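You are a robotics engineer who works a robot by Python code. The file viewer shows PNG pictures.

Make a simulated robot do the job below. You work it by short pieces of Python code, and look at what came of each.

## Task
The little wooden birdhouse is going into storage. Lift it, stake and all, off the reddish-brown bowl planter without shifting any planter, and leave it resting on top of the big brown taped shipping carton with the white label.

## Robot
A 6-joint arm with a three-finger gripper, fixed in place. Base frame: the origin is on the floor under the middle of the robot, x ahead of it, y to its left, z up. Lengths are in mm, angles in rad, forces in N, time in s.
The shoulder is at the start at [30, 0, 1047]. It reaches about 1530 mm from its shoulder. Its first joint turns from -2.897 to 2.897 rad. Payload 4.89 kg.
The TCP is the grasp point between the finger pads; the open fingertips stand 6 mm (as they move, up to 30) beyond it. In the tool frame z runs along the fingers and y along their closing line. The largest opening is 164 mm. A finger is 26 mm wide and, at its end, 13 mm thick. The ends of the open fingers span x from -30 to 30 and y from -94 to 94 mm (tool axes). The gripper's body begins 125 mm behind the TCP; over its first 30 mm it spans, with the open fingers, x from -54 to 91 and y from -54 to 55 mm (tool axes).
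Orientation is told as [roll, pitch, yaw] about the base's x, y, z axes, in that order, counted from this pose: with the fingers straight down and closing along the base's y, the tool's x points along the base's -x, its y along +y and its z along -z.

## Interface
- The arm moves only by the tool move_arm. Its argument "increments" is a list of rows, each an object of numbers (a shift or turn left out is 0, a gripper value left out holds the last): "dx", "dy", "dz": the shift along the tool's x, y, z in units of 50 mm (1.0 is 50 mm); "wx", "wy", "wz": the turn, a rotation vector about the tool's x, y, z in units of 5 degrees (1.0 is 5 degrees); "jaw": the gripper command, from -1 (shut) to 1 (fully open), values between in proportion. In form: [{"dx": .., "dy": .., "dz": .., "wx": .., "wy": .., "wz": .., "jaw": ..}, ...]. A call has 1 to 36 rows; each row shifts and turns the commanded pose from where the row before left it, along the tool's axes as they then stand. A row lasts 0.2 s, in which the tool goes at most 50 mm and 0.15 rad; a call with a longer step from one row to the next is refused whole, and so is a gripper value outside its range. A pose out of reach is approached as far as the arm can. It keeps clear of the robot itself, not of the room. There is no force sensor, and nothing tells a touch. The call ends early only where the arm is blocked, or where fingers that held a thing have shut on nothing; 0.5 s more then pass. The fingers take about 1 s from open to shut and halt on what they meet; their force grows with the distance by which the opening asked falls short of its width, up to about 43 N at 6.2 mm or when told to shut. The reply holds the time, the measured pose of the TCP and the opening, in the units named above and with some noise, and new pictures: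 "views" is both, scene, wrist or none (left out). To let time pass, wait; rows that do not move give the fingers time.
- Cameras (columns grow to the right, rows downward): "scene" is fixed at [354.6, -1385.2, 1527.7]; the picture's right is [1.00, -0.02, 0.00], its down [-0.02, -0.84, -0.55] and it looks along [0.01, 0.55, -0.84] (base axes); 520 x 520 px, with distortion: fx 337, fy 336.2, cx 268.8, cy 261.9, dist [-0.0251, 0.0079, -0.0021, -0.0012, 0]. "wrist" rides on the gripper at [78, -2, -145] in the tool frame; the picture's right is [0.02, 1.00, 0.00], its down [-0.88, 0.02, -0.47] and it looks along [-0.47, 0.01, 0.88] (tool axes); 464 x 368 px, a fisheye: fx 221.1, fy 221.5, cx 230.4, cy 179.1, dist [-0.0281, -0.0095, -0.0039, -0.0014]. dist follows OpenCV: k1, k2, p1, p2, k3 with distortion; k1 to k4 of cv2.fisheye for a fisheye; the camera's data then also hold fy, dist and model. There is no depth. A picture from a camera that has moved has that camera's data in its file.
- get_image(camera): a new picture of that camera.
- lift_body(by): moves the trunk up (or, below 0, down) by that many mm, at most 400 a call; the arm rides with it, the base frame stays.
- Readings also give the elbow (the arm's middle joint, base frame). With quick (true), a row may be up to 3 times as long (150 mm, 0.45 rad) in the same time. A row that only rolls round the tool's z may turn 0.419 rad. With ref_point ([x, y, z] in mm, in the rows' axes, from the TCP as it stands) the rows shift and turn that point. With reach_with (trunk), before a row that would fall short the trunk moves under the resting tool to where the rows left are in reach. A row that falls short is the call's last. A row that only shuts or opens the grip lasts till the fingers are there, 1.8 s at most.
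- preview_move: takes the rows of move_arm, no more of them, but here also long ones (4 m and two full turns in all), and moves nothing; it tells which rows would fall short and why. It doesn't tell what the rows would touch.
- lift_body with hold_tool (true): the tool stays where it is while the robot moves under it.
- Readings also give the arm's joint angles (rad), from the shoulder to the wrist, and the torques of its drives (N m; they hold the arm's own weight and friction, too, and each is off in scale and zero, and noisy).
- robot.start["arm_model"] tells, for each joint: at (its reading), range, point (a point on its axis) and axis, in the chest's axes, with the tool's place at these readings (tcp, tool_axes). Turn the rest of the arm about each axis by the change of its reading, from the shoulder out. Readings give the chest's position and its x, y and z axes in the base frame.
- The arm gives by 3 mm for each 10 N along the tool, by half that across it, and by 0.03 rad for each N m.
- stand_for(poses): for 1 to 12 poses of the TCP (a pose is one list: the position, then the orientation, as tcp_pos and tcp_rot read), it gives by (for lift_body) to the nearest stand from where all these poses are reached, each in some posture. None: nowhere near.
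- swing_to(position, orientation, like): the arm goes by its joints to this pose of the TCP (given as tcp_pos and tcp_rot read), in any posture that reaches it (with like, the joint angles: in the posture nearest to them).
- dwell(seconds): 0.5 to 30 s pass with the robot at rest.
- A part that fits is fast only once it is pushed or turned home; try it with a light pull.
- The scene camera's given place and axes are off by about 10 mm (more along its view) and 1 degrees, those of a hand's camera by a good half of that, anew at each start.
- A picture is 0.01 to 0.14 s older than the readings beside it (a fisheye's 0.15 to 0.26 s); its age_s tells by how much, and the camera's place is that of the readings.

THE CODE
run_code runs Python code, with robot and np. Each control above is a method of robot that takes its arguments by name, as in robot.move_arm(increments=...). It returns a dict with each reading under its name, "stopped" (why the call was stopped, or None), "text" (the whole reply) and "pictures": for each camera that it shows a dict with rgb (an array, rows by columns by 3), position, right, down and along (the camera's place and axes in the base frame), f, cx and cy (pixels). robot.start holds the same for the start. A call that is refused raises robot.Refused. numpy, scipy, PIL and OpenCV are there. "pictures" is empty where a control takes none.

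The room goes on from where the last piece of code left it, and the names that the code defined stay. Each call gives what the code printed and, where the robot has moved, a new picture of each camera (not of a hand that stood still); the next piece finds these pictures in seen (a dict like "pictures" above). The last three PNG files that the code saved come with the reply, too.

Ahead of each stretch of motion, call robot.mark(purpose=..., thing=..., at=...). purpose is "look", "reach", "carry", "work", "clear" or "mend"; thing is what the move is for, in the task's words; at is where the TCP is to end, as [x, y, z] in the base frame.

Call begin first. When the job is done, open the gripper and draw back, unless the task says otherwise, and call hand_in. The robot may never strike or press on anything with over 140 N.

Request:
begin()

```text
The code runs in /workdir/runs/start0.
t: 0.0
tcp_pos: [286.2, -583.9, 760.2]
tcp_rot: [0.0, 0.0, -0.001]
finger_gap: 163.6
joint angles: [1.157, 0.545, 0.0, 2.707, 0.0, 1.571, -1.157]
joint torques: [-0.41, -33.77, 2.11, -18.03, 0.06, -0.55, 0.04]
elbow: [153.8, -279.4, 1554.8]
trunk travel left (down, up): [-94.0, 296.0]
chest position: [0.3, -0.1, 1048.7]
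chest axes: [[1.0, 0.0, 0.0], [0.0, 1.0, 0.0], [0.0, 0.0, 1.0]]
at 0 s; pictures: scene, wrist
```

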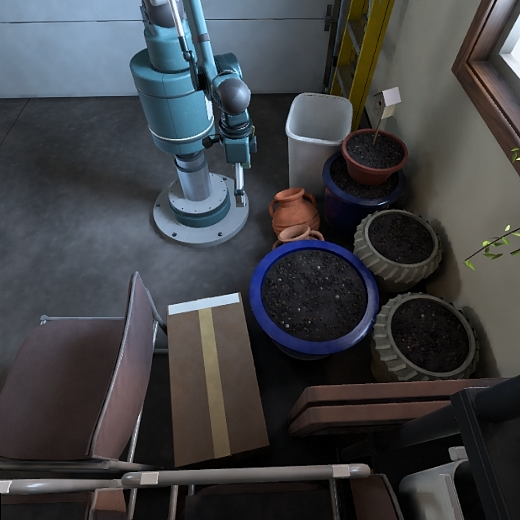

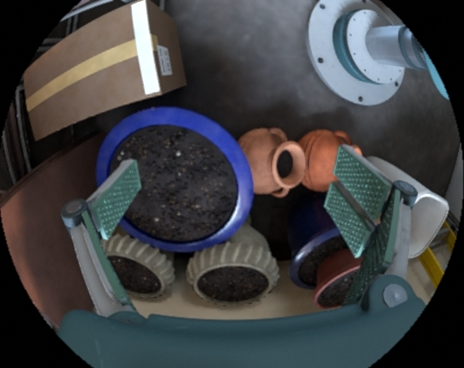

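```python
from PIL import Image
import cv2
s=robot.start
for k,v in s.items():
    if k not in('pictures',): print(k,v)
for c,p in s['pictures'].items():
    print(c,{k:v for k,v in p.items() if k!='rgb'})
sc=s['pictures']['scene']['rgb']; wr=s['pictures']['wrist']['rgb']
Image.fromarray(sc).resize((1300,1300),Image.LANCZOS).save('a.png')
Image.fromarray(sc[70:230,310:440]).resize((130*8,160*8),Image.BICUBIC).save('b.png')
Image.fromarray(wr).resize((464*3,368*3),Image.LANCZOS).save('c.png')
```

```text
stopped None
text t: 0.0
tcp_pos: [286.2, -583.9, 760.2]
tcp_rot: [0.0, 0.0, -0.001]
finger_gap: 163.6
joint angles: [1.157, 0.545, 0.0, 2.707, 0.0, 1.571, -1.157]
joint torques: [-0.41, -33.77, 2.11, -18.03, 0.06, -0.55, 0.04]
elbow: [153.8, -279.4, 1554.8]
trunk travel left (down, up): [-94.0, 296.0]
chest position: [0.3, -0.1, 1048.7]
chest axes: [[1.0, 0.0, 0.0], [0.0, 1.0, 0.0], [0.0, 0.0, 1.0]]
t 0.0
tcp_pos [286.2, -583.9, 760.2]
tcp_rot [0.0, 0.0, -0.001]
finger_gap 163.6
joint angles [1.157, 0.545, 0.0, 2.707, 0.0, 1.571, -1.157]
joint torques [-0.41, -33.77, 2.11, -18.03, 0.06, -0.55, 0.04]
elbow [153.8, -279.4, 1554.8]
trunk travel left (down, up) [-94.0, 296.0]
chest position [0.3, -0.1, 1048.7]
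chest axes [[1.0, 0.0, 0.0], [0.0, 1.0, 0.0], [0.0, 0.0, 1.0]]
arm_model {'at': [1.1575, 0.54472, 0.0, 2.70718, -0.00017, 1.5708, -1.1575], 'range': [[-2.86234, 2.86234], [-0.90757, 1.46608], [0.0, 0.0], [0.48869, 2.9147], [-2.86234, 2.86234], [-2.00713, 2.00713], [-3.00197, 3.00197]], 'point': [[30.0, 0.0, -178.0], [30.0, 0.0, 0.0], [67.0, -84.4, 152.1], [153.4, -281.3, 507.0], [245.8, -492.2, 10.6], [286.0, -583.8, 10.6], [286.0, -583.8, -54.4]], 'axis': [[0.0, 0.0, -1.0], [0.0, 0.0, 0.0], [0.0, 0.0, 0.0], [0.0, 0.0, 0.0], [0.4016, -0.9158, 0.0], [0.9158, 0.4016, -0.0001], [-0.0001, 0.0, -1.0]], 'slides': [False, False, False, False, False, False, False], 'tcp': [286.0, -583.8, -286.4], 'tool_axes': [[-1.0, 0.0001, 0.0001], [0.0, 1.0, 0.0], [-0.0001, 0.0, -1.0]]}
scene {'position': array([  354.6, -1385.2,  1527.7]), 'right': array([ 0.9997, -0.0244,  0.    ]), 'down': array([-0.0205, -0.8376, -0.5459]), 'along': array([ 0.0133,  0.5457, -0.8379]), 'f': 337.0, 'cx': 268.8, 'cy': 261.9, 'fy': 336.2, 'dist': array([-0.0251,  0.0079, -0.0021, -0.0012,  0.    ]), 'model': 'radial', 'age_s': 0.081}
wrist {'position': array([ 209. , -585.3,  904.8]), 'right': array([-0.0216,  0.9998,  0.0021]), 'down': array([0.8813, 0.0181, 0.4721]), 'along': array([ 0.472 ,  0.0121, -0.8815]), 'f': 221.1, 'cx': 230.4, 'cy': 179.1, 'fy': 221.5, 'dist': array([-0.0281, -0.0095, -0.0039, -0.0014]), 'model': 'fisheye', 'age_s': 0.237}
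at 0 s; pictures: a.png, b.png, c.png
```

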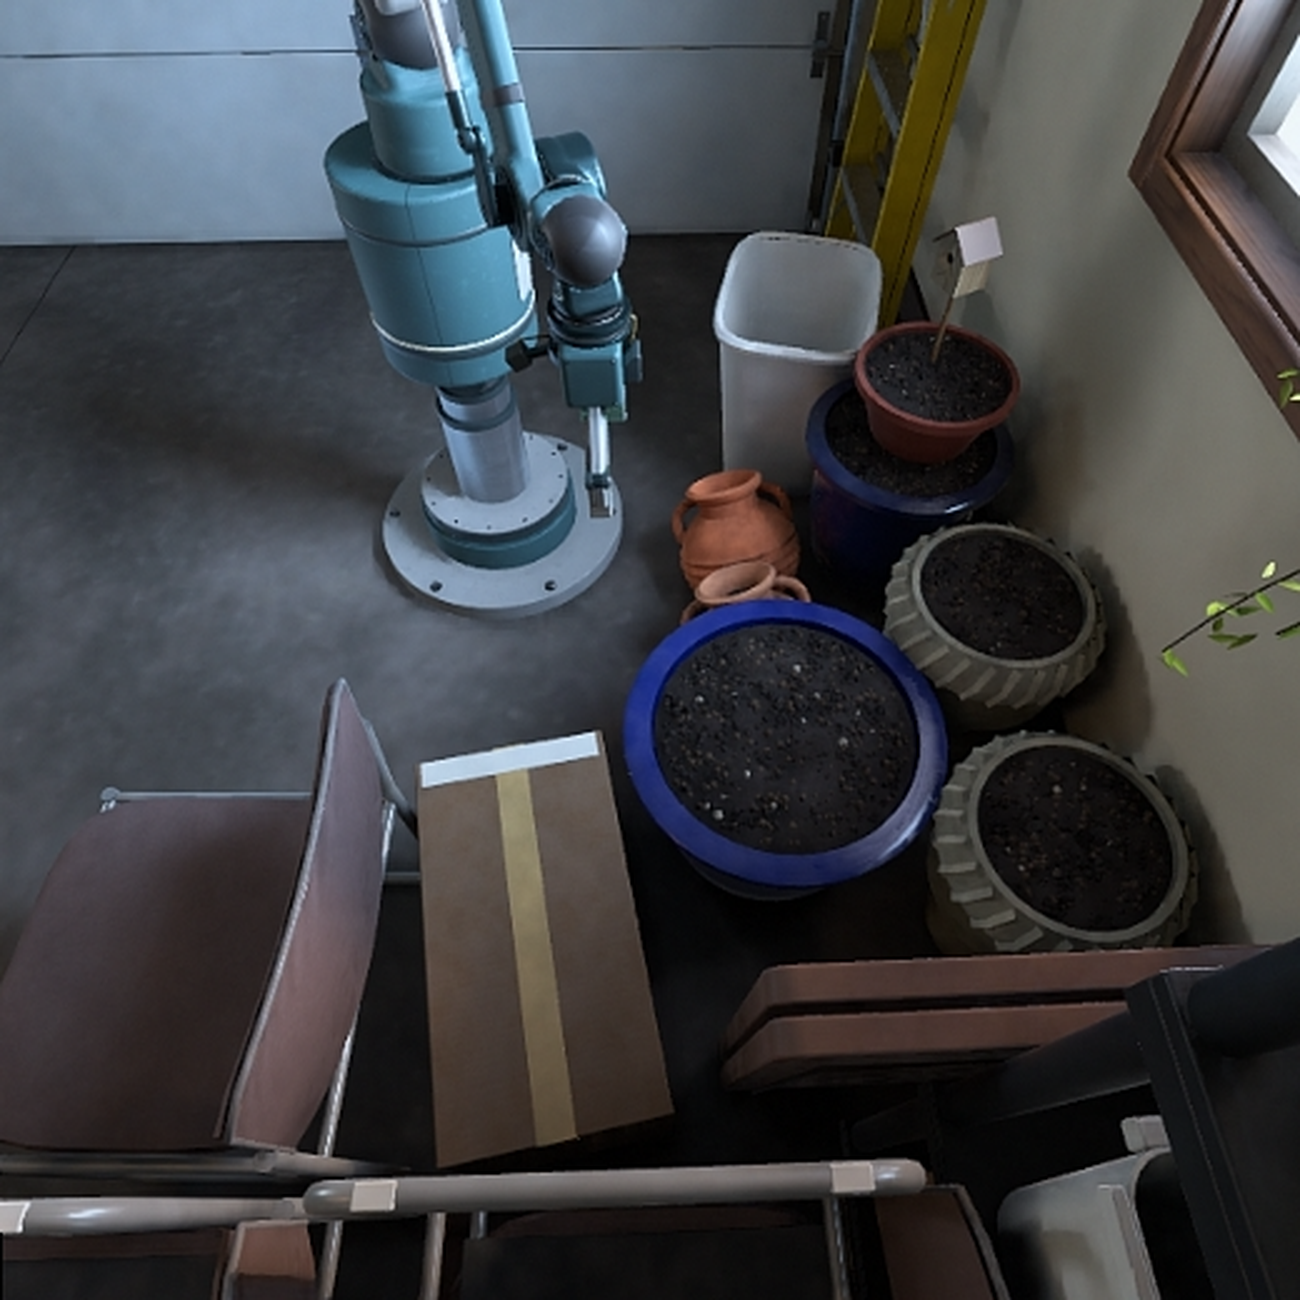

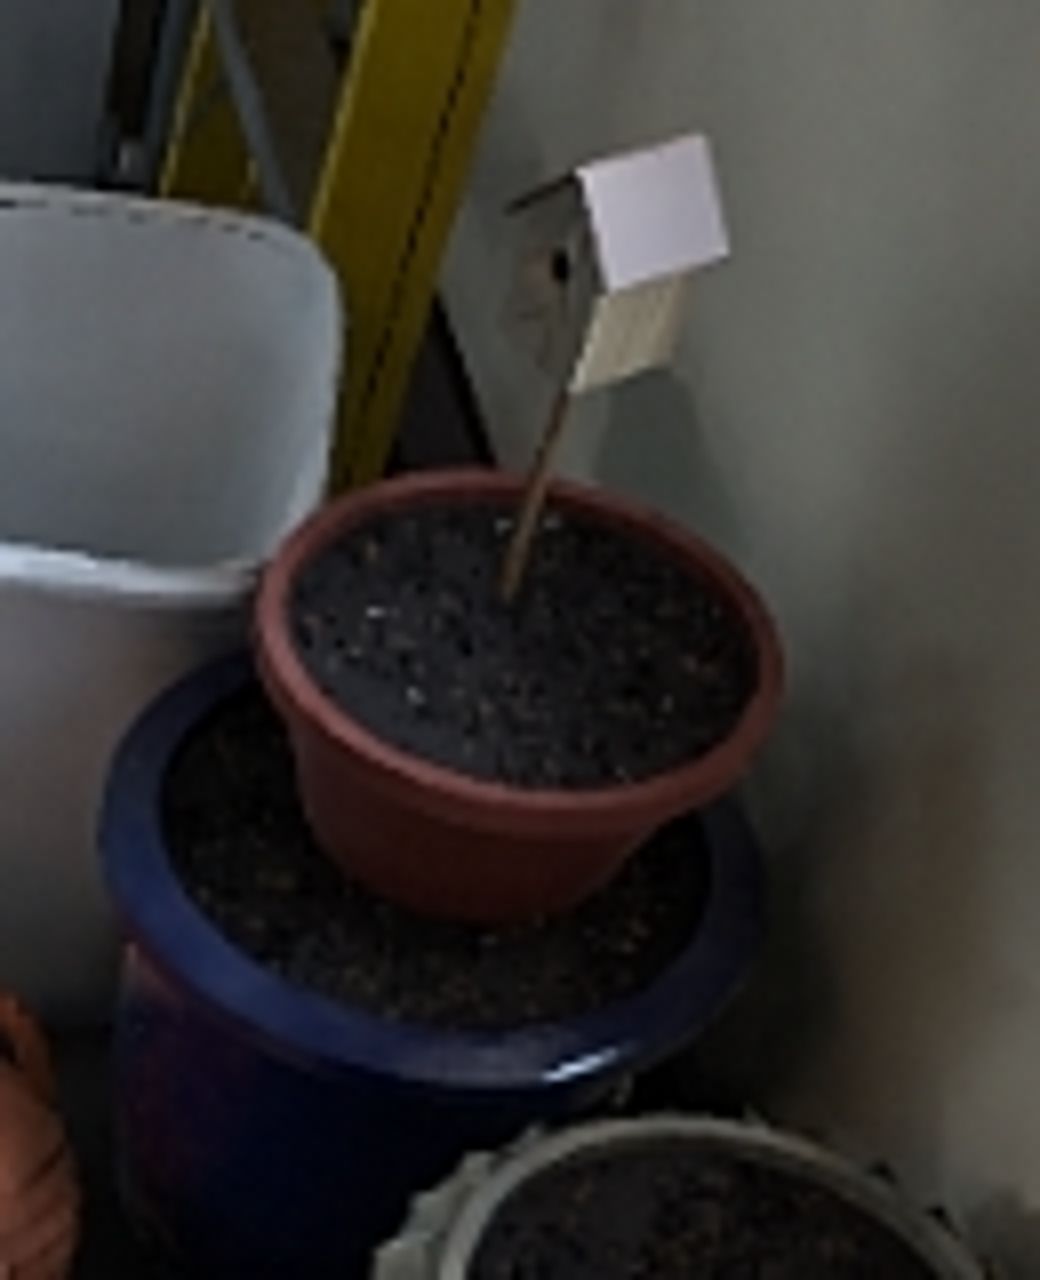

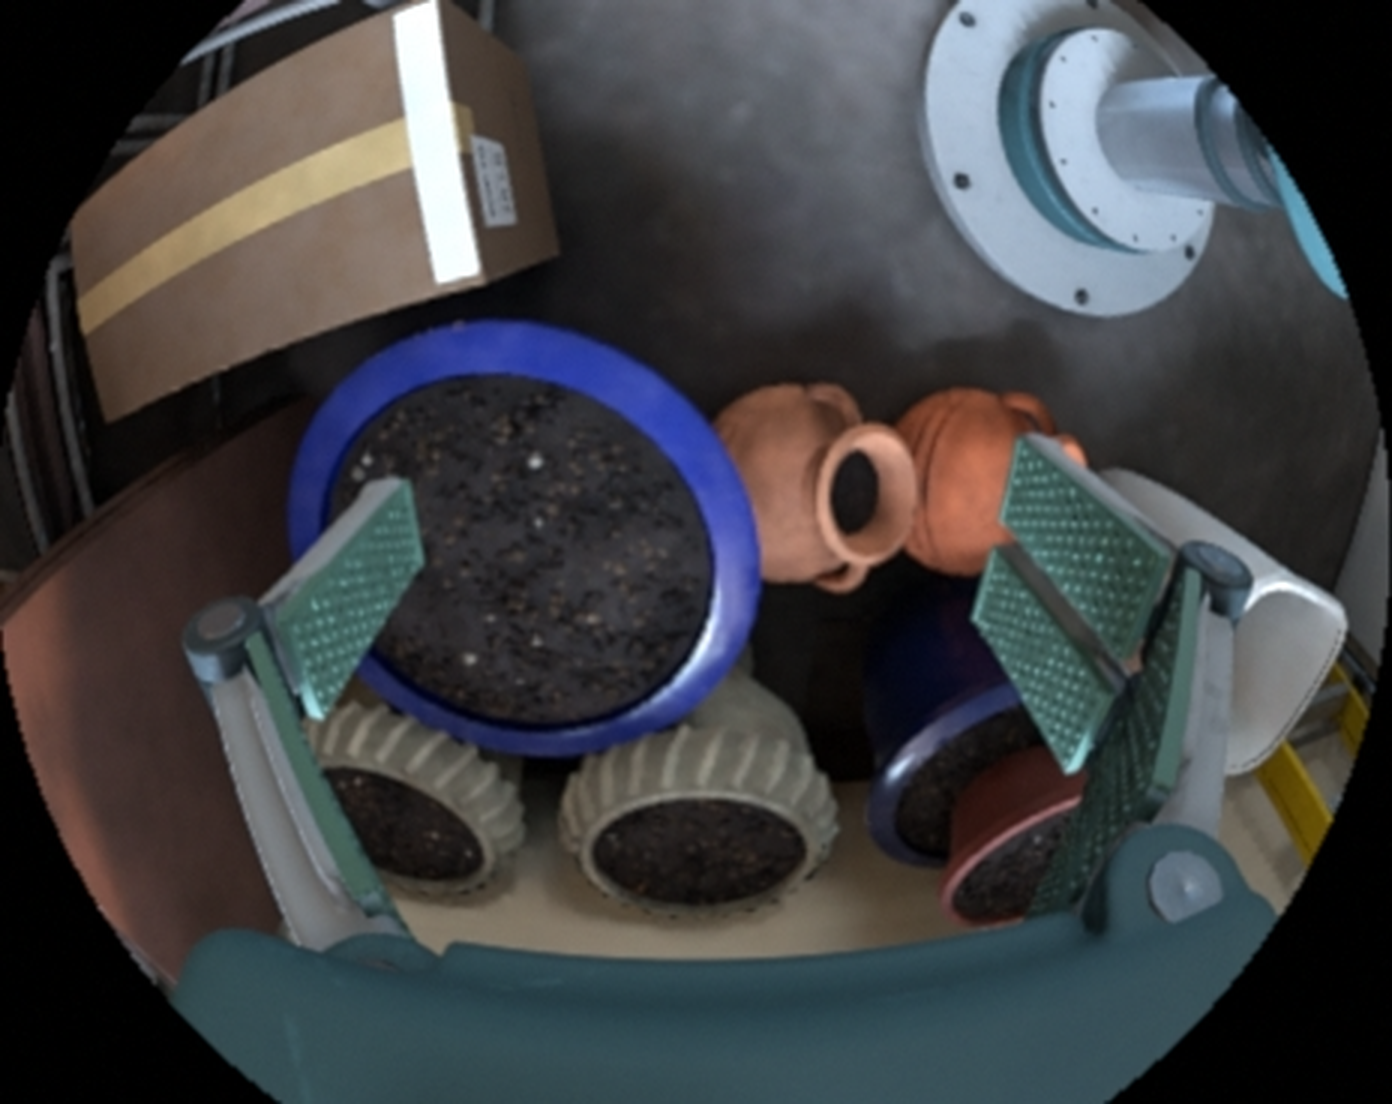

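```python
from scipy.spatial.transform import Rotation as Rot
from scipy.optimize import least_squares
np.set_printoptions(precision=3,suppress=True)
def Kof(p): return np.array([[p['f'],0,p['cx']],[0,p['fy'],p['cy']],[0,0,1.]])
def Rc(p): return np.array([p['right'],p['down'],p['along']]).T
def ray(p,u,v):
    pt=np.array([[[u,v]]],float)
    if p['model']=='fisheye': x,y=cv2.fisheye.undistortPoints(pt,Kof(p),np.array(p['dist'],float))[0,0]
    else: x,y=cv2.undistortPoints(pt,Kof(p),np.array(p['dist'],float))[0,0]
    d=Rc(p)@np.array([x,y,1]); return np.array(p['position'],float),d/np.linalg.norm(d)
def proj(p,P):
    P=np.atleast_2d(np.array(P,float)); X=(P-p['position'])@Rc(p)
    if p['model']=='fisheye':
        r=np.hypot(X[:,0],X[:,1])+1e-9; th=np.arctan2(r,X[:,2]); k=p['dist']
        td=th*(1+k[0]*th**2+k[1]*th**4+k[2]*th**6+k[3]*th**8)
        return np.c_[p['f']*td*X[:,0]/r+p['cx'],p['fy']*td*X[:,1]/r+p['cy']]
    return cv2.projectPoints(X,np.zeros(3),np.zeros(3),Kof(p),np.array(p['dist'],float))[0][:,0]
def tri(rs):
    A=np.zeros((3,3));b=np.zeros(3)
    for o,d in rs:
        M=np.eye(3)-np.outer(d,d);A+=M;b+=M@o
    P=np.linalg.solve(A,b)
    return P,[round(float(np.linalg.norm(np.cross(P-o,d))),1) for o,d in rs]
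def atz(p,u,v,z):
    o,d=ray(p,u,v); return o+d*(z-o[2])/d[2]
def avg(cam,n=8):
    ims=[robot.get_image(camera=cam)['pictures'][cam] for i in range(n)]
    p=dict(ims[-1]); p['rgb']=np.mean([i['rgb'].astype(float) for i in ims],0).round().astype(np.uint8)
    for k in ('position','right','down','along'): p[k]=np.mean([i[k] for i in ims],0)
    return p
S0=avg('scene');W0=avg('wrist')
def un(a,k): return ((a[0]+.5)/k-.5,(a[1]+.5)/k-.5)
for n,a,b in [('c_NE',(601,731),(484,283)),('c_NW',(417,765),(441,-2)),('c_SE',(674,1111),(108,420)),('c_SW',(438,1167),(72,222)),
 ('tapeS_E',(579,1136),(86,335)),('tapeS_W',(537,1146),(79,302)),('label SE',(600,755),(436,284)),('label SW',(422,787),(393,13)),
 ('peb',(748,773),(535,461)),('peb2',(843,741),(470,659)),('peb3',(718,815),(366,460)),('urn',(736,582),(866,495)),('bolt',(550,585),(1081,296)),('bolt2',(436,586),(961,180))]:
    print(n,tri([ray(S0,*un(a,2.5)),ray(W0,*un(b,3))]))
for z in (500,550,600,650,700):
    print(z,atz(S0,310+508/8-.5,70+597/8-.5,z),atz(S0,310+260/8-.5,70+610/8-.5,z),atz(S0,310+785/8-.5,70+680/8-.5,z))
def crop(p,x0,y0,x1,y1,k,name,g=1.0):
    a=(255*(p['rgb'][y0:y1,x0:x1]/255.)**g).astype(np.uint8)
    Image.fromarray(a).resize(((x1-x0)*k,(y1-y0)*k),Image.BICUBIC).save(name)
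crop(S0,355,78,415,153,16,'a.png',.7)
crop(W0,270,210,400,320,8,'b.png',.7)
```

```text
c_NE (array([ 260.169, -759.47 ,  354.336]), [3.2, 3.2])
c_NW (array([ -22.841, -807.978,  341.671]), [5.1, 5.1])
c_SE (array([  356.024, -1296.037,   356.285]), [2.7, 2.7])
c_SW (array([   77.236, -1349.279,   353.247]), [3.2, 3.2])
tapeS_E (array([  240.546, -1320.115,   354.786]), [1.7, 1.7])
tapeS_W (array([  192.551, -1329.561,   356.076]), [0.6, 0.6])
label SE (array([ 258.573, -802.844,  356.599]), [2.0, 2.0])
label SW (array([ -10.1  , -849.719,  353.076]), [1.6, 1.6])
peb (array([ 497.366, -762.402,  187.467]), [3.9, 3.9])
peb2 (array([ 627.823, -805.14 ,  391.442]), [1.7, 1.7])
peb3 (array([ 431.336, -902.112,  343.435]), [3.0, 3.0])
urn (array([ 501.542, -384.137,  247.041]), [1.0, 1.0])
bolt (array([ 193.962, -332.175,  342.266]), [108.8, 108.8])
bolt2 (array([  73.658, -456.135,  433.839]), [110.0, 110.0])
500 [881.509 -61.029 500.   ] [732.169 -70.178 500.   ] [1028.317 -138.115  500.   ]
550 [ 855.873 -125.453  550.   ] [ 713.8   -134.157  550.   ] [ 995.539 -198.789  550.   ]
600 [ 830.238 -189.877  600.   ] [ 695.43  -198.136  600.   ] [ 962.762 -259.462  600.   ]
650 [ 804.603 -254.301  650.   ] [ 677.061 -262.115  650.   ] [ 929.984 -320.136  650.   ]
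700 [ 778.967 -318.725  700.   ] [ 658.691 -326.093  700.   ] [ 897.206 -380.809  700.   ]
at 0 s; pictures: a.png, b.png
```

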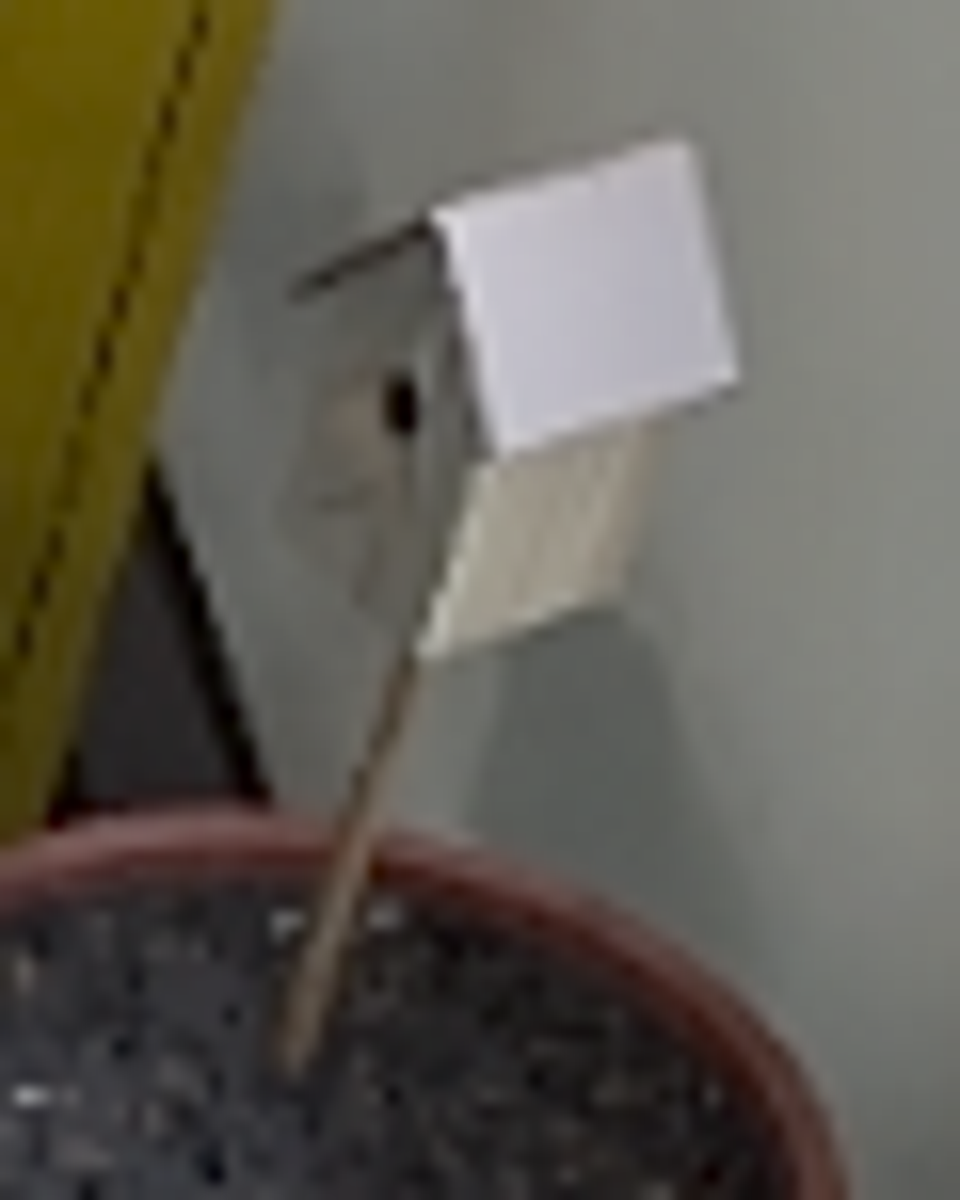

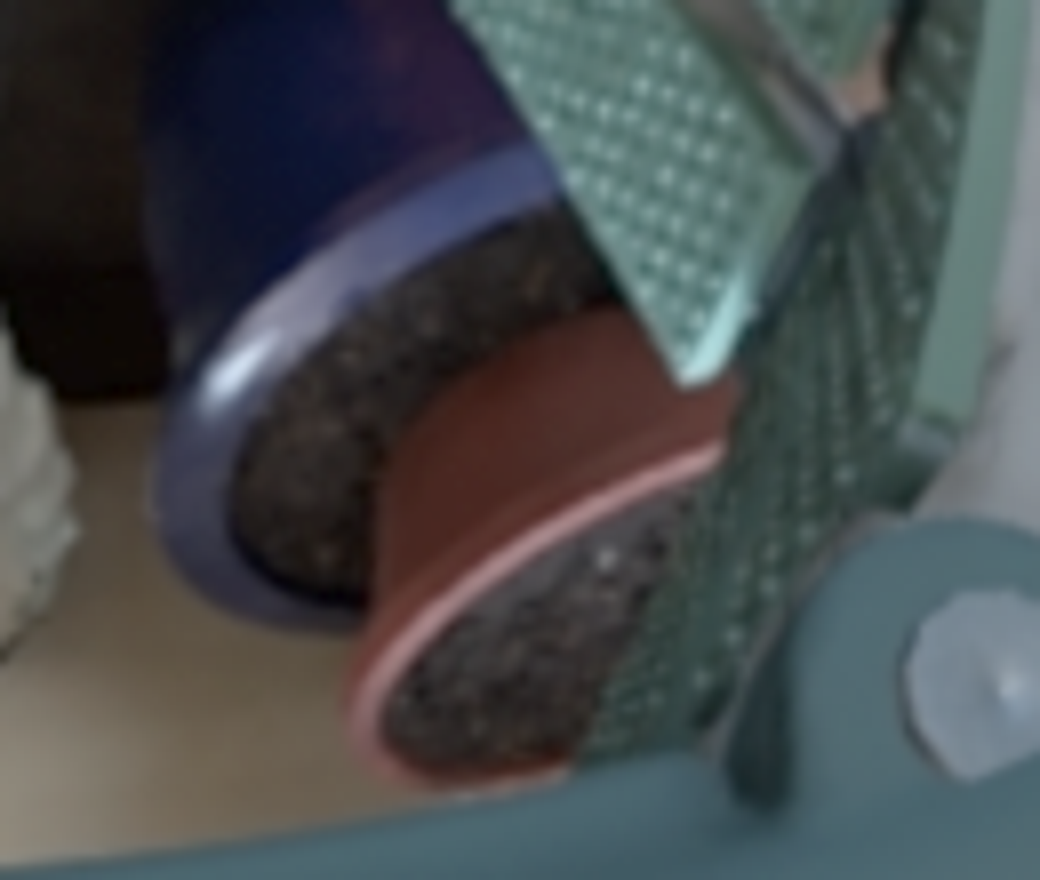

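```python
def cp(a,x0,y0,k): return (x0+(a[0]+.5)/k-.5,y0+(a[1]+.5)/k-.5)
ps=[cp(a,310,70,8) for a in [(272,610),(330,520),(450,482),(560,495),(680,550),(770,670),(700,775),(570,805),(450,785),(330,715)]]
pw=[cp(a,270,210,8) for a in [(715,455),(600,497),(500,560),(420,625),(370,720),(400,780),(500,790)]]
def res(x):
    return [np.linalg.norm(atz(S0,*a,x[2])[:2]-x[:2])-x[3] for a in ps]+[np.linalg.norm(atz(W0,*a,x[2])[:2]-x[:2])-x[3] for a in pw]
r=least_squares(res,[850,-180,560,140]);print(r.x,r.fun)
print(tri([ray(S0,*cp((414,694),310,70,8)),ray(W0,*cp((608,558),270,210,8))]))
zs=r.x[2]-15
B=atz(S0,*cp((292,1075),355,78,16),zs);print('stake base',B)
def onvert(p,uv,xy):
    o,d=ray(p,*uv); t=np.dot(xy-o[:2],d[:2])/np.dot(d[:2],d[:2]); return o+t*d
for n,a in [('stake top',(408,660)),('ridgeF',(433,210)),('ridgeB',(688,140)),('ridgemid',(560,175))]:
    print(n,onvert(S0,cp(a,355,78,16),B[:2]))
zr=onvert(S0,cp((560,175),355,78,16),B[:2])[2]
for n,a,z in [('ridgeF',(433,210),zr),('ridgeB',(688,140),zr),('eaveF',(500,458),zr-38),('eaveB',(738,378),zr-38),('eaveF2',(290,297),zr-38),('botF',(420,660),zr-115),('botB',(620,595),zr-115)]:
    print(n,atz(S0,*cp(a,355,78,16),z))
# wall
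for a in [(840,783),(545,785)]: print('wallfoot',atz(W0,*un(a,3),0))
print(atz(S0,*cp((160,450),355,78,16),0),atz(S0,*cp((270,800),355,78,16),0))
```

```text
[ 868.7   -126.038  522.855  140.659] [-0.456  0.376  2.701 -1.633 -5.348  1.285  0.521 -0.238 -2.68  -5.353
  0.596  5.115  2.075  1.652 -4.21   0.399  5.199]
(array([ 801.425, -171.494,  518.806]), [1.3, 1.3])
stake base [875.593 -75.451 507.855]
stake top [873.046 -74.443 643.022]
ridgeF [847.979 -65.13  765.072]
ridgeB [899.62  -85.527 794.479]
ridgemid [874.211 -74.903 779.642]
ridgeF [838.553 -90.349 779.642]
ridgeB [910.649 -59.226 779.642]
eaveF [ 856.248 -136.786  741.642]
eaveB [ 925.26  -102.563  741.642]
eaveF2 [817.239 -64.518 741.642]
botF [ 863.597 -106.525  664.642]
botB [924.081 -78.316 664.642]
wallfoot [1271.315 -248.556   -0.   ]
wallfoot [1289.84  -871.015    0.   ]
[1163.58  1050.228    0.   ] [1163.496  772.566    0.   ]
at 0 s; pictures: none, as the robot has not moved
```

```python
R0=np.diag([-1.,1,-1])
def R_of(rpy): return Rot.from_euler('xyz',rpy).as_matrix()@R0
def rpy_of(R): return Rot.from_matrix(R@R0.T).as_euler('xyz')
def Rtool(head,tilt,flip=False):
    h,t=np.radians([head,tilt]); z=np.array([np.cos(h)*np.cos(t),np.sin(h)*np.cos(t),-np.sin(t)])
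    y=np.array([-np.sin(h),np.cos(h),0])*(-1 if flip else 1); return np.c_[np.cross(y,z),y,z]
P0=np.array(s['tcp_pos']);Rs=R_of(s['tcp_rot'])
def toolpt(p,uv,x,P,R):
    o,d=ray(p,*uv);o=R.T@(o-P);d=R.T@d;return o+d*(x-o[0])/d[0]
for n,a,x in [('R base',(1185,885),36),('R mid',(1215,562),32),('L mid',(222,625),15),('R tip',(1020,437),30),('R padend',(1172,560),30),('R tip in',(1001,525),4),('R2 tip',(995,550),-4),('R2 tip',(972,617),-30),('R2 padend',(1068,770),-30),('L tip',(410,483),13),('L tip',(424,562),-13),('L padend',(280,628),13),('L padend',(322,717),-13),('Rprox top',(1185,570),30),('Rprox bot',(1155,785),30)]:
    print(n,toolpt(W0,un(a,3),x,P0,Rs))
for t in (25,30,35,40,45,50):
    Rg=Rtool(24,t);G=np.array([870,-77,700.])
    Rp=Rtool(-90,90-t,True)
    a=robot.stand_for(poses=[list(G)+list(rpy_of(Rg))])['text']
    b=robot.stand_for(poses=[list(G-100*Rg[:,2]+[0,0,30])+list(rpy_of(Rg))])['text']
    c=robot.stand_for(poses=[[185,-980,395]+list(rpy_of(Rp))])['text']
    print(t,a,'|',b,'|',c)
# trash can
print(tri([ray(S0,*un((722,335),2.5)),ray(W0,*un((1290,585),3))]))
for z in (450,550): print([atz(S0,*un(a,2.5),z) for a in [(718,335),(850,360),(750,235),(878,255)]])
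```

```text
R base [  36.      40.058 -126.345]
R mid [ 32.     96.178 -65.56 ]
L mid [ 15.    -86.764 -65.772]
R tip [30.    83.452  1.47 ]
R padend [ 30.     87.74  -61.332]
R tip in [ 4.    84.505  3.124]
R2 tip [-4.    84.825  3.551]
R2 tip [-30.     86.097   8.585]
R2 padend [-30.     89.659 -56.193]
L tip [ 13.    -72.48    2.521]
L tip [-13.    -74.507   6.753]
L padend [ 13.    -74.834 -62.197]
L padend [-13.    -76.397 -57.946]
Rprox top [ 30.     88.558 -64.963]
Rprox bot [  30.      49.071 -110.131]
25 by: None | by: None | by: 0.0
30 by: None | by: None | by: 0.0
35 by: None | by: None | by: 0.0
40 by: None | by: 0.0 | by: None
45 by: 0.0 | by: 0.0 | by: None
50 by: 0.0 | by: 0.0 | by: None
(array([484.073,  91.813, 474.306]), [19.2, 19.2])
[array([483.195,  94.336, 450.   ]), array([741.367,   9.746, 450.   ]), array([576.162, 456.512, 450.   ]), array([855.873, 371.981, 450.   ])]
[array([471.263, -42.951, 550.   ]), array([ 705.479, -119.692,  550.   ]), array([555.604, 285.619, 550.   ]), array([809.36 , 208.932, 550.   ])]
at 0 s; pictures: scene, wrist
```

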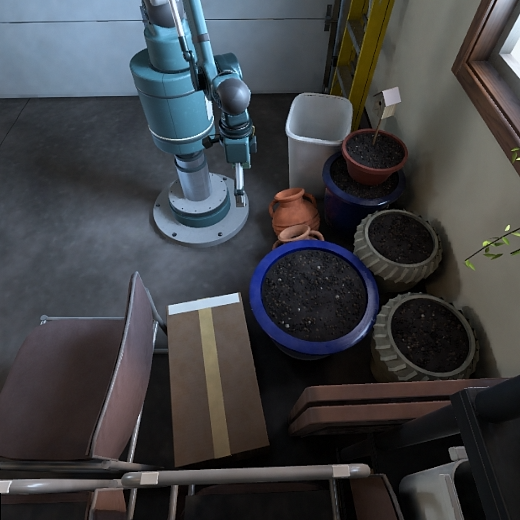

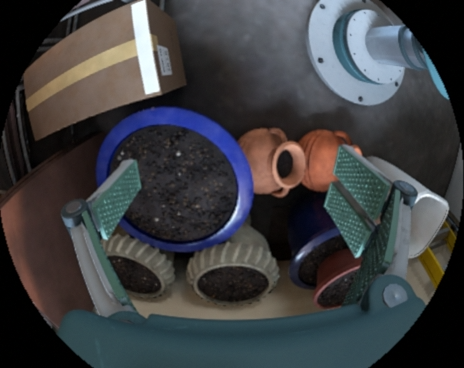

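```python
am=s['arm_model'];rng=np.array(am['range'])
L1=np.linalg.norm(np.array(am['point'][3])-am['point'][1]);L2=np.linalg.norm(np.array(am['point'][4])-am['point'][3]);print(L1,L2)
def ik(P,R,zs=1047.):
    W=np.array(P,float)-297*R[:,2]; h=np.arctan2(W[1],W[0]-30); r=np.hypot(W[1],W[0]-30)-100; dz=W[2]-zs
    d=np.hypot(r,dz);g=np.arctan2(r,dz)
    a=g-np.arccos((L1**2+d*d-L2**2)/(2*L1*d)); b=g+np.arccos((L2**2+d*d-L1**2)/(2*L2*d))
    M=Rot.from_euler('z',-h).as_matrix()@R@R0.T@Rot.from_euler('y',np.pi/2).as_matrix()
    e=Rot.from_matrix(M).as_euler('XYX')
    return np.array([-h,a,0,b,*e])
print(ik(P0,Rs))
ah=np.array([np.cos(np.radians(24)),np.sin(np.radians(24)),0])
for t in (35,38,40,42,45):
    Rg=Rtool(24,t);G=np.array([875,-75,740.])-15*ah
    print(t,'G',ik(G,Rg),robot.stand_for(poses=[list(G)+list(rpy_of(Rg))])['text'])
    for y in (-940,-980,-1020,-1060):
        Rp=Rtool(-92,90-t,True);Q=[185,y,410]
        print('    ',y,ik(Q,Rp),ik(Q,Rp,955)[[1,3]],robot.stand_for(poses=[Q+list(rpy_of(Rp))])['text'])
```

```text
592.7952850689688 547.2015442229672
[ 1.157  0.546  0.     2.708  0.     1.571 -1.156]
35 G [ 0.287  0.827  0.     2.96   0.747  0.898 -0.979] by: None
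     -940 [ 1.365  1.329  0.     2.938 -0.166  0.98  -2.85 ] [1.177 2.885] by: None
     -980 [ 1.375  1.344  0.     2.868 -0.159  0.978 -2.862] [1.196 2.818] by: 0.0
     -1020 [ 1.384  1.365  0.     2.797 -0.153  0.977 -2.873] [1.219 2.751] by: 0.0
     -1060 [ 1.392  1.39   0.     2.726 -0.148  0.976 -2.882] [1.246 2.683] by: 0.0
38 G [ 0.278  0.805  0.     2.93   0.688  0.922 -0.937] by: None
     -940 [ 1.361  1.34   0.     2.963 -0.187  0.931 -2.835] [1.187 2.912] by: None
     -980 [ 1.371  1.354  0.     2.893 -0.18   0.929 -2.847] [1.204 2.845] by: 0.0
     -1020 [ 1.38   1.373  0.     2.823 -0.173  0.927 -2.859] [1.226 2.778] by: 0.0
     -1060 [ 1.389  1.396  0.     2.751 -0.167  0.926 -2.869] [1.252 2.71 ] by: 0.0
40 G [ 0.272  0.792  0.     2.91   0.649  0.939 -0.91 ] by: 0.0
     -940 [ 1.358  1.349  0.     2.98  -0.203  0.898 -2.823] [1.195 2.93 ] by: None
     -980 [ 1.369  1.362  0.     2.91  -0.194  0.896 -2.836] [1.211 2.863] by: 0.0
     -1020 [ 1.378  1.379  0.     2.839 -0.187  0.894 -2.848] [1.232 2.795] by: 0.0
     -1060 [ 1.387  1.401  0.     2.768 -0.18   0.893 -2.859] [1.256 2.727] by: 0.0
42 G [ 0.265  0.779  0.     2.891  0.612  0.957 -0.883] by: 0.0
     -940 [ 1.356  1.358  0.     2.996 -0.219  0.865 -2.811] [1.204 2.948] by: None
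     -980 [ 1.366  1.37   0.     2.926 -0.21   0.863 -2.824] [1.219 2.88 ] by: None
     -1020 [ 1.376  1.386  0.     2.855 -0.202  0.861 -2.837] [1.238 2.812] by: 0.0
     -1060 [ 1.385  1.408  0.     2.784 -0.195  0.859 -2.848] [1.262 2.744] by: 0.0
45 G [ 0.255  0.762  0.     2.861  0.558  0.985 -0.846] by: 0.0
     -940 [ 1.352  1.374  0.     3.02  -0.246  0.817 -2.79 ] [1.219 2.974] by: None
     -980 [ 1.363  1.384  0.     2.949 -0.236  0.814 -2.805] [1.232 2.906] by: None
     -1020 [ 1.373  1.399  0.     2.879 -0.227  0.812 -2.818] [1.25  2.838] by: 0.0
     -1060 [ 1.382  1.419  0.     2.807 -0.218  0.81  -2.83 ] [1.272 2.769] by: 0.0
at 0 s; pictures: scene, wrist
```

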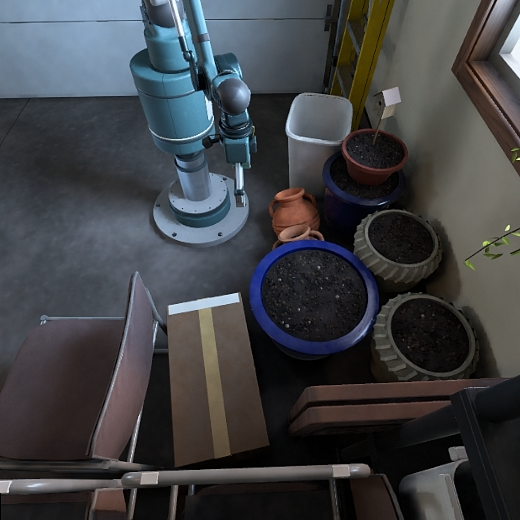

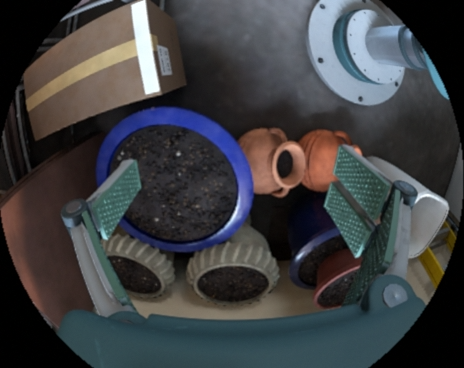

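```python
def fk(q,zs=1047.):
    h=-q[0];r=L1*np.sin(q[1])+L2*np.sin(q[3])+100;z=zs+L1*np.cos(q[1])+L2*np.cos(q[3])
    R=Rot.from_euler('z',h).as_matrix()@Rot.from_euler('XYX',q[4:7]).as_matrix()@Rot.from_euler('y',-np.pi/2).as_matrix()@R0
    return np.array([30+r*np.cos(h),r*np.sin(h),z])+297*R[:,2],R
def rows_of(P,R,poses,jaw=None):
    rows=[]
    for i,(Q,S) in enumerate(poses):
        d=R.T@(Q-P)/50;w=np.degrees(Rot.from_matrix(R.T@S).as_rotvec())/5
        row=dict(zip(('dx','dy','dz','wx','wy','wz'),map(float,[*d,*w])))
        if jaw is not None: row['jaw']=float(jaw)
        rows.append(row);P,R=Q,S
    return rows
def ease(n,k=3):
    v=np.array([min(1,(i+.7)/k,(n-i-.3)/k) for i in range(n)]);return np.cumsum(v)/v.sum()
def stats(rows): return max(np.linalg.norm([r['dx'],r['dy'],r['dz']])*50 for r in rows),max(np.radians(np.linalg.norm([r['wx'],r['wy'],r['wz']])*5) for r in rows)
def line(P,R,Q,S,n,k=3):
    w=Rot.from_matrix(R.T@S).as_rotvec()
    return [(P+(Q-P)*u,R@Rot.from_rotvec(w*u).as_matrix()) for u in ease(n,k)]
A=np.array([772,-121,925.]);RA=Rtool(24,42)
q0=ik(P0,Rs);q1=ik(A,RA);print(q1)
poses=[fk(q0+(q1-q0)*u) for u in ease(19)]
for p_,r_ in poses: print(p_,rpy_of(r_))
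rows=rows_of(P0,Rs,poses);print(stats(rows))
print(robot.preview_move(increments=rows)['text'])
```

```text
[ 0.372  0.365  0.     2.629  0.668  1.021 -0.986]
[ 295.932 -581.275  761.267] [-0.003 -0.012  0.008]
[ 319.441 -574.29   764.036] [-0.011 -0.041  0.029]
[ 356.33  -561.443  768.944] [-0.023 -0.087  0.062]
[ 396.502 -544.693  775.128] [-0.035 -0.138  0.098]
[ 435.613 -525.419  782.072] [-0.045 -0.19   0.133]
[ 473.46  -503.718  789.761] [-0.054 -0.241  0.167]
[ 509.854 -479.709  798.175] [-0.062 -0.293  0.2  ]
[ 544.619 -453.525  807.291] [-0.068 -0.345  0.231]
[ 577.592 -425.315  817.083] [-0.073 -0.397  0.261]
[ 608.626 -395.24   827.517] [-0.076 -0.449  0.29 ]
[ 637.593 -363.471  838.56 ] [-0.076 -0.501  0.317]
[ 664.381 -330.189  850.173] [-0.075 -0.553  0.341]
[ 688.897 -295.584  862.313] [-0.07  -0.604  0.363]
[ 711.068 -259.846  874.934] [-0.063 -0.655  0.382]
[ 730.837 -223.171  887.99 ] [-0.052 -0.706  0.398]
[ 748.169 -185.756  901.428] [-0.037 -0.755  0.41 ]
[ 761.67  -151.61   913.806] [-0.019 -0.799  0.417]
[ 769.149 -129.947  921.718] [-0.006 -0.827  0.419]
[ 772. -121.  925.] [-0.    -0.838  0.419]
(np.float64(44.4845443996204), np.float64(0.06303014521825721))
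every row is in reach
at 0 s; pictures: scene, wrist
```

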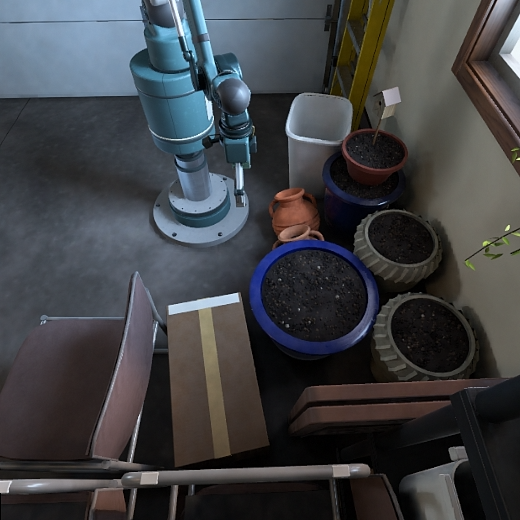

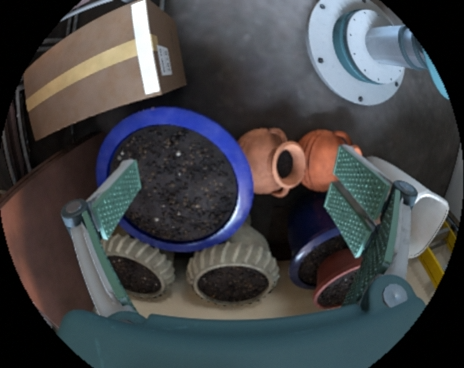

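```python
robot.mark(purpose='reach',thing='little wooden birdhouse',at=[772,-121,925])
r=robot.move_arm(increments=rows);print(r['text'])
W1=avg('wrist');S1=avg('scene')
crop(W1,0,0,464,368,3,'a.png',.8)
crop(W1,170,0,300,130,9,'b.png',.8)
```

```text
t: 4.2
tcp_pos: [771.9, -120.9, 925.8]
tcp_rot: [-0.004, -0.832, 0.419]
finger_gap: 163.6
joint angles: [0.368, 0.36, 0.0, 2.625, 0.656, 1.019, -0.977]
joint torques: [-0.41, -29.15, 2.26, -21.44, 1.4, -1.78, 0.2]
elbow: [226.6, -77.4, 1603.0]
joints allow a turn about the tool's z of: [4.014, -1.92]
trunk travel left (down, up): [-94.0, 296.0]
chest position: [0.3, -0.1, 1048.6]
chest axes: [[1.0, 0.0, 0.0], [0.0, 1.0, 0.0], [0.0, 0.0, 1.0]]
at 4 s; pictures: scene, wrist, a.png, b.png
```

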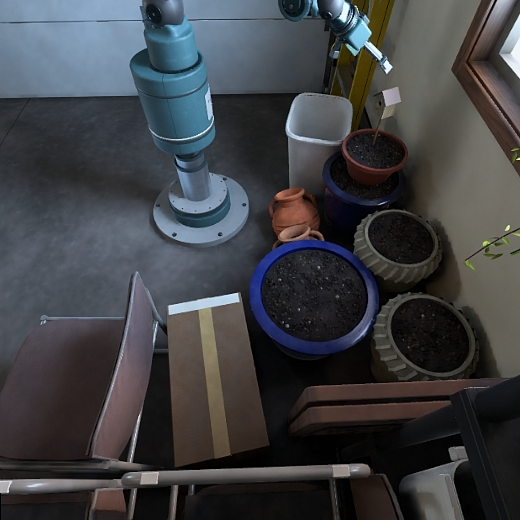

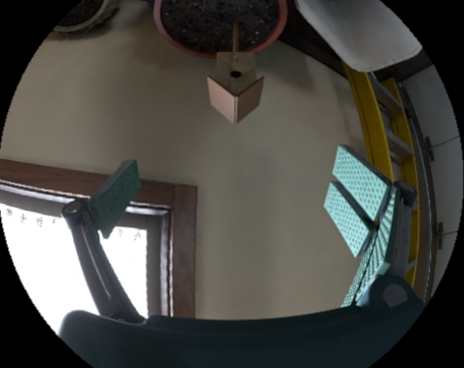

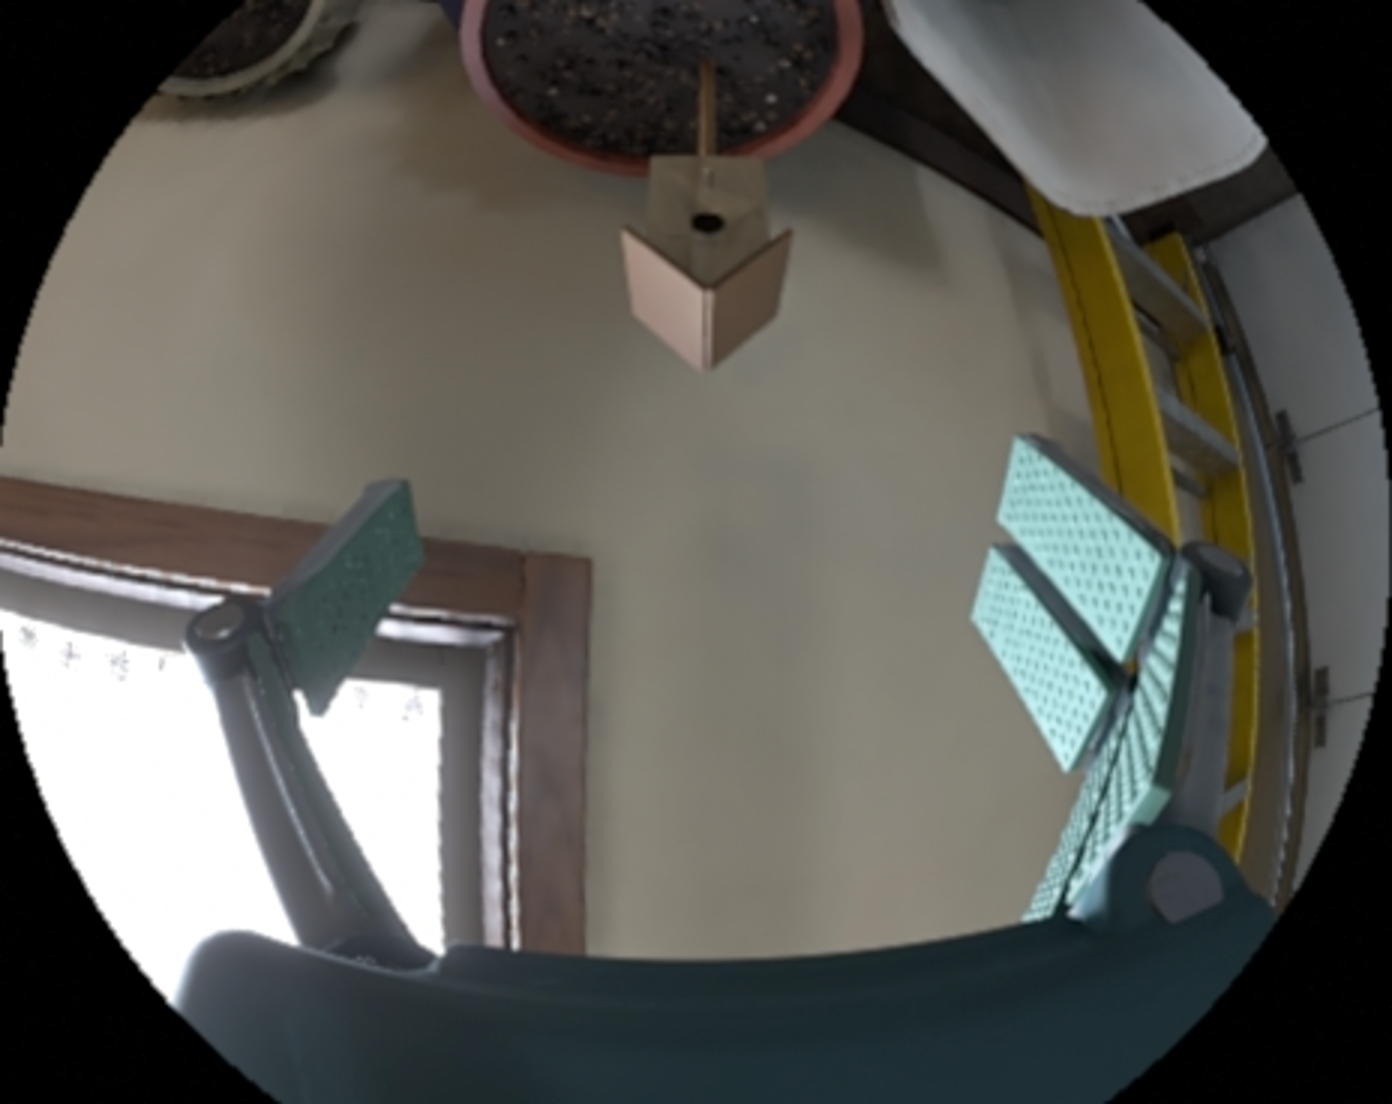

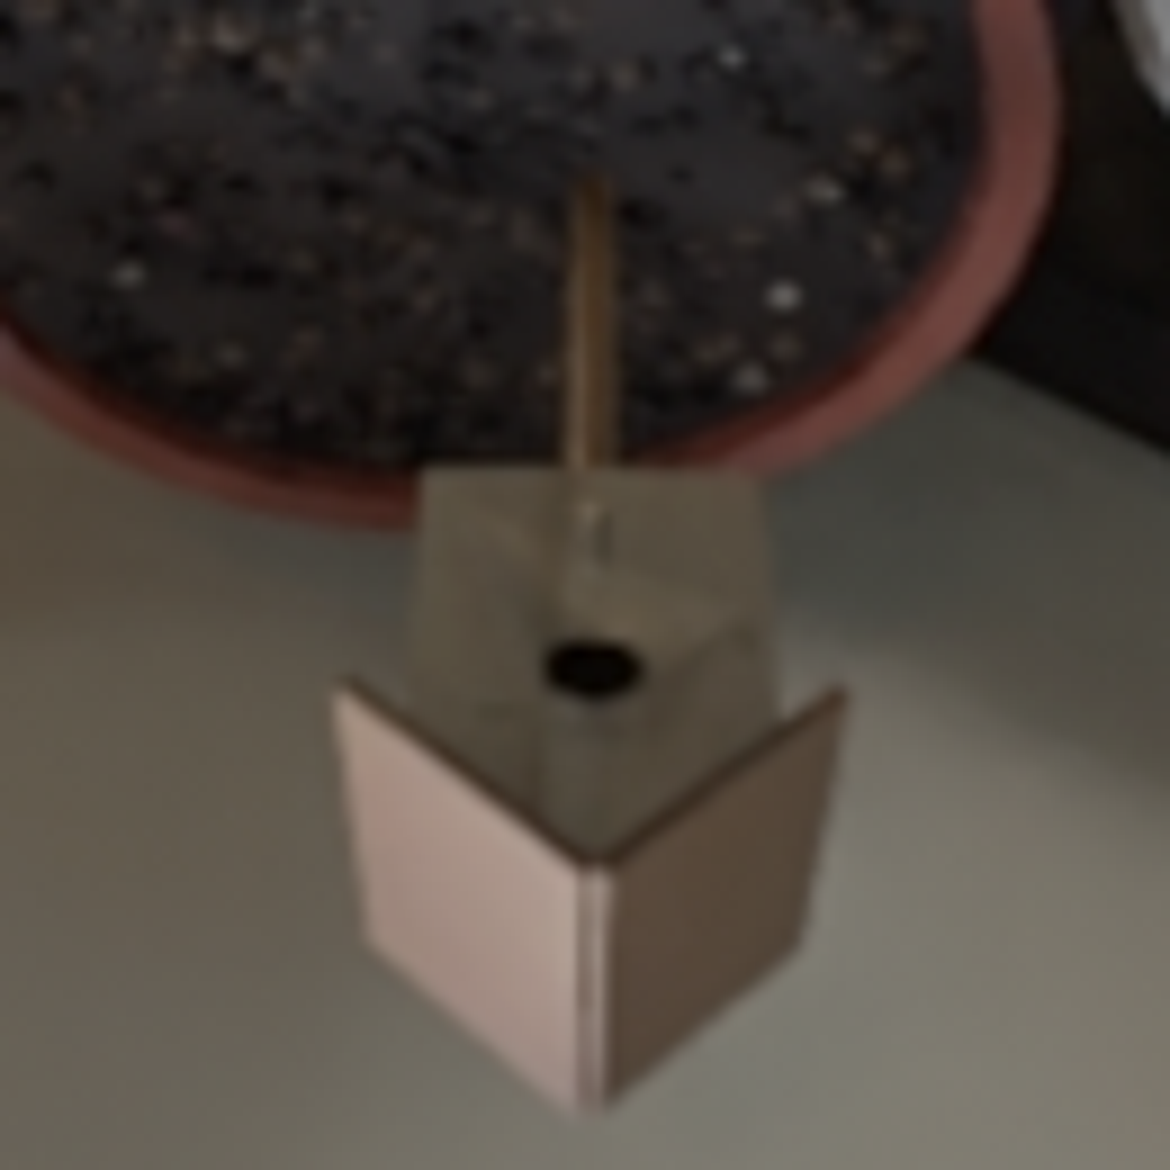

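```python
obs={}
def add(n,p,key,uv): obs.setdefault(n,[]).append((key,p,uv))
for n,a in dict(base=(292,1075),ridgeF=(432,210),ridgeB=(686,140),eFR=(500,458),eBR=(738,378),eFL=(290,295),bFR=(420,660),bBR=(620,595),hole=(400,405)).items(): add(n,S0,'S',cp(a,355,78,16))
for n,a in dict(base=(593,182),ridgeF=(595,870),ridgeB=(590,1118),eFR=(332,698),eBR=(366,942),eFL=(851,698),eBL=(803,948),bFR=(422,474),bFL=(762,474),hole=(593,668)).items(): add(n,W1,'W',cp(a,170,0,9))
for n,o in obs.items():
    if len(o)>1: print(n,tri([ray(p,*uv) for k,p,uv in o]))
robot.mark(purpose='reach',thing='little wooden birdhouse',at=[772,-121,840])
r=robot.lift_body(by=-85);print(r['text'])
W2=avg('wrist');S2=avg('scene')
crop(S2,330,30,430,150,10,'a.png',.8)
crop(W2,160,20,310,180,8,'b.png',.7)
```

```text
base (array([892.905, -57.048, 500.831]), [12.3, 12.3])
ridgeF (array([843.983, -83.047, 782.37 ]), [7.2, 7.2])
ridgeB (array([915.454, -50.393, 782.393]), [7.3, 7.3])
eFR (array([ 868.181, -118.807,  738.643]), [9.2, 9.2])
eBR (array([934.099, -89.18 , 741.756]), [8.3, 8.3])
eFL (array([830.2  , -42.433, 737.696]), [9.8, 9.8])
bFR (array([ 870.879, -104.645,  671.407]), [10.1, 10.1])
hole (array([854.183, -77.893, 727.871]), [9.2, 9.2])
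t: 5.8
tcp_pos: [771.0, -118.9, 842.4]
tcp_rot: [0.0, -0.837, 0.418]
finger_gap: 163.6
joint angles: [0.372, 0.361, 0.0, 2.625, 0.665, 1.021, -0.984]
joint torques: [-0.83, -28.16, 2.16, -21.59, 1.52, -1.9, 0.13]
elbow: [227.3, -76.2, 1516.9]
trunk travel left (down, up): [-9.0, 381.0]
chest position: [-0.3, -0.2, 962.6]
chest axes: [[1.0, 0.0, 0.0], [0.0, 1.0, 0.0], [0.0, 0.0, 1.0]]
at 6 s; pictures: scene, wrist, a.png, b.png
```

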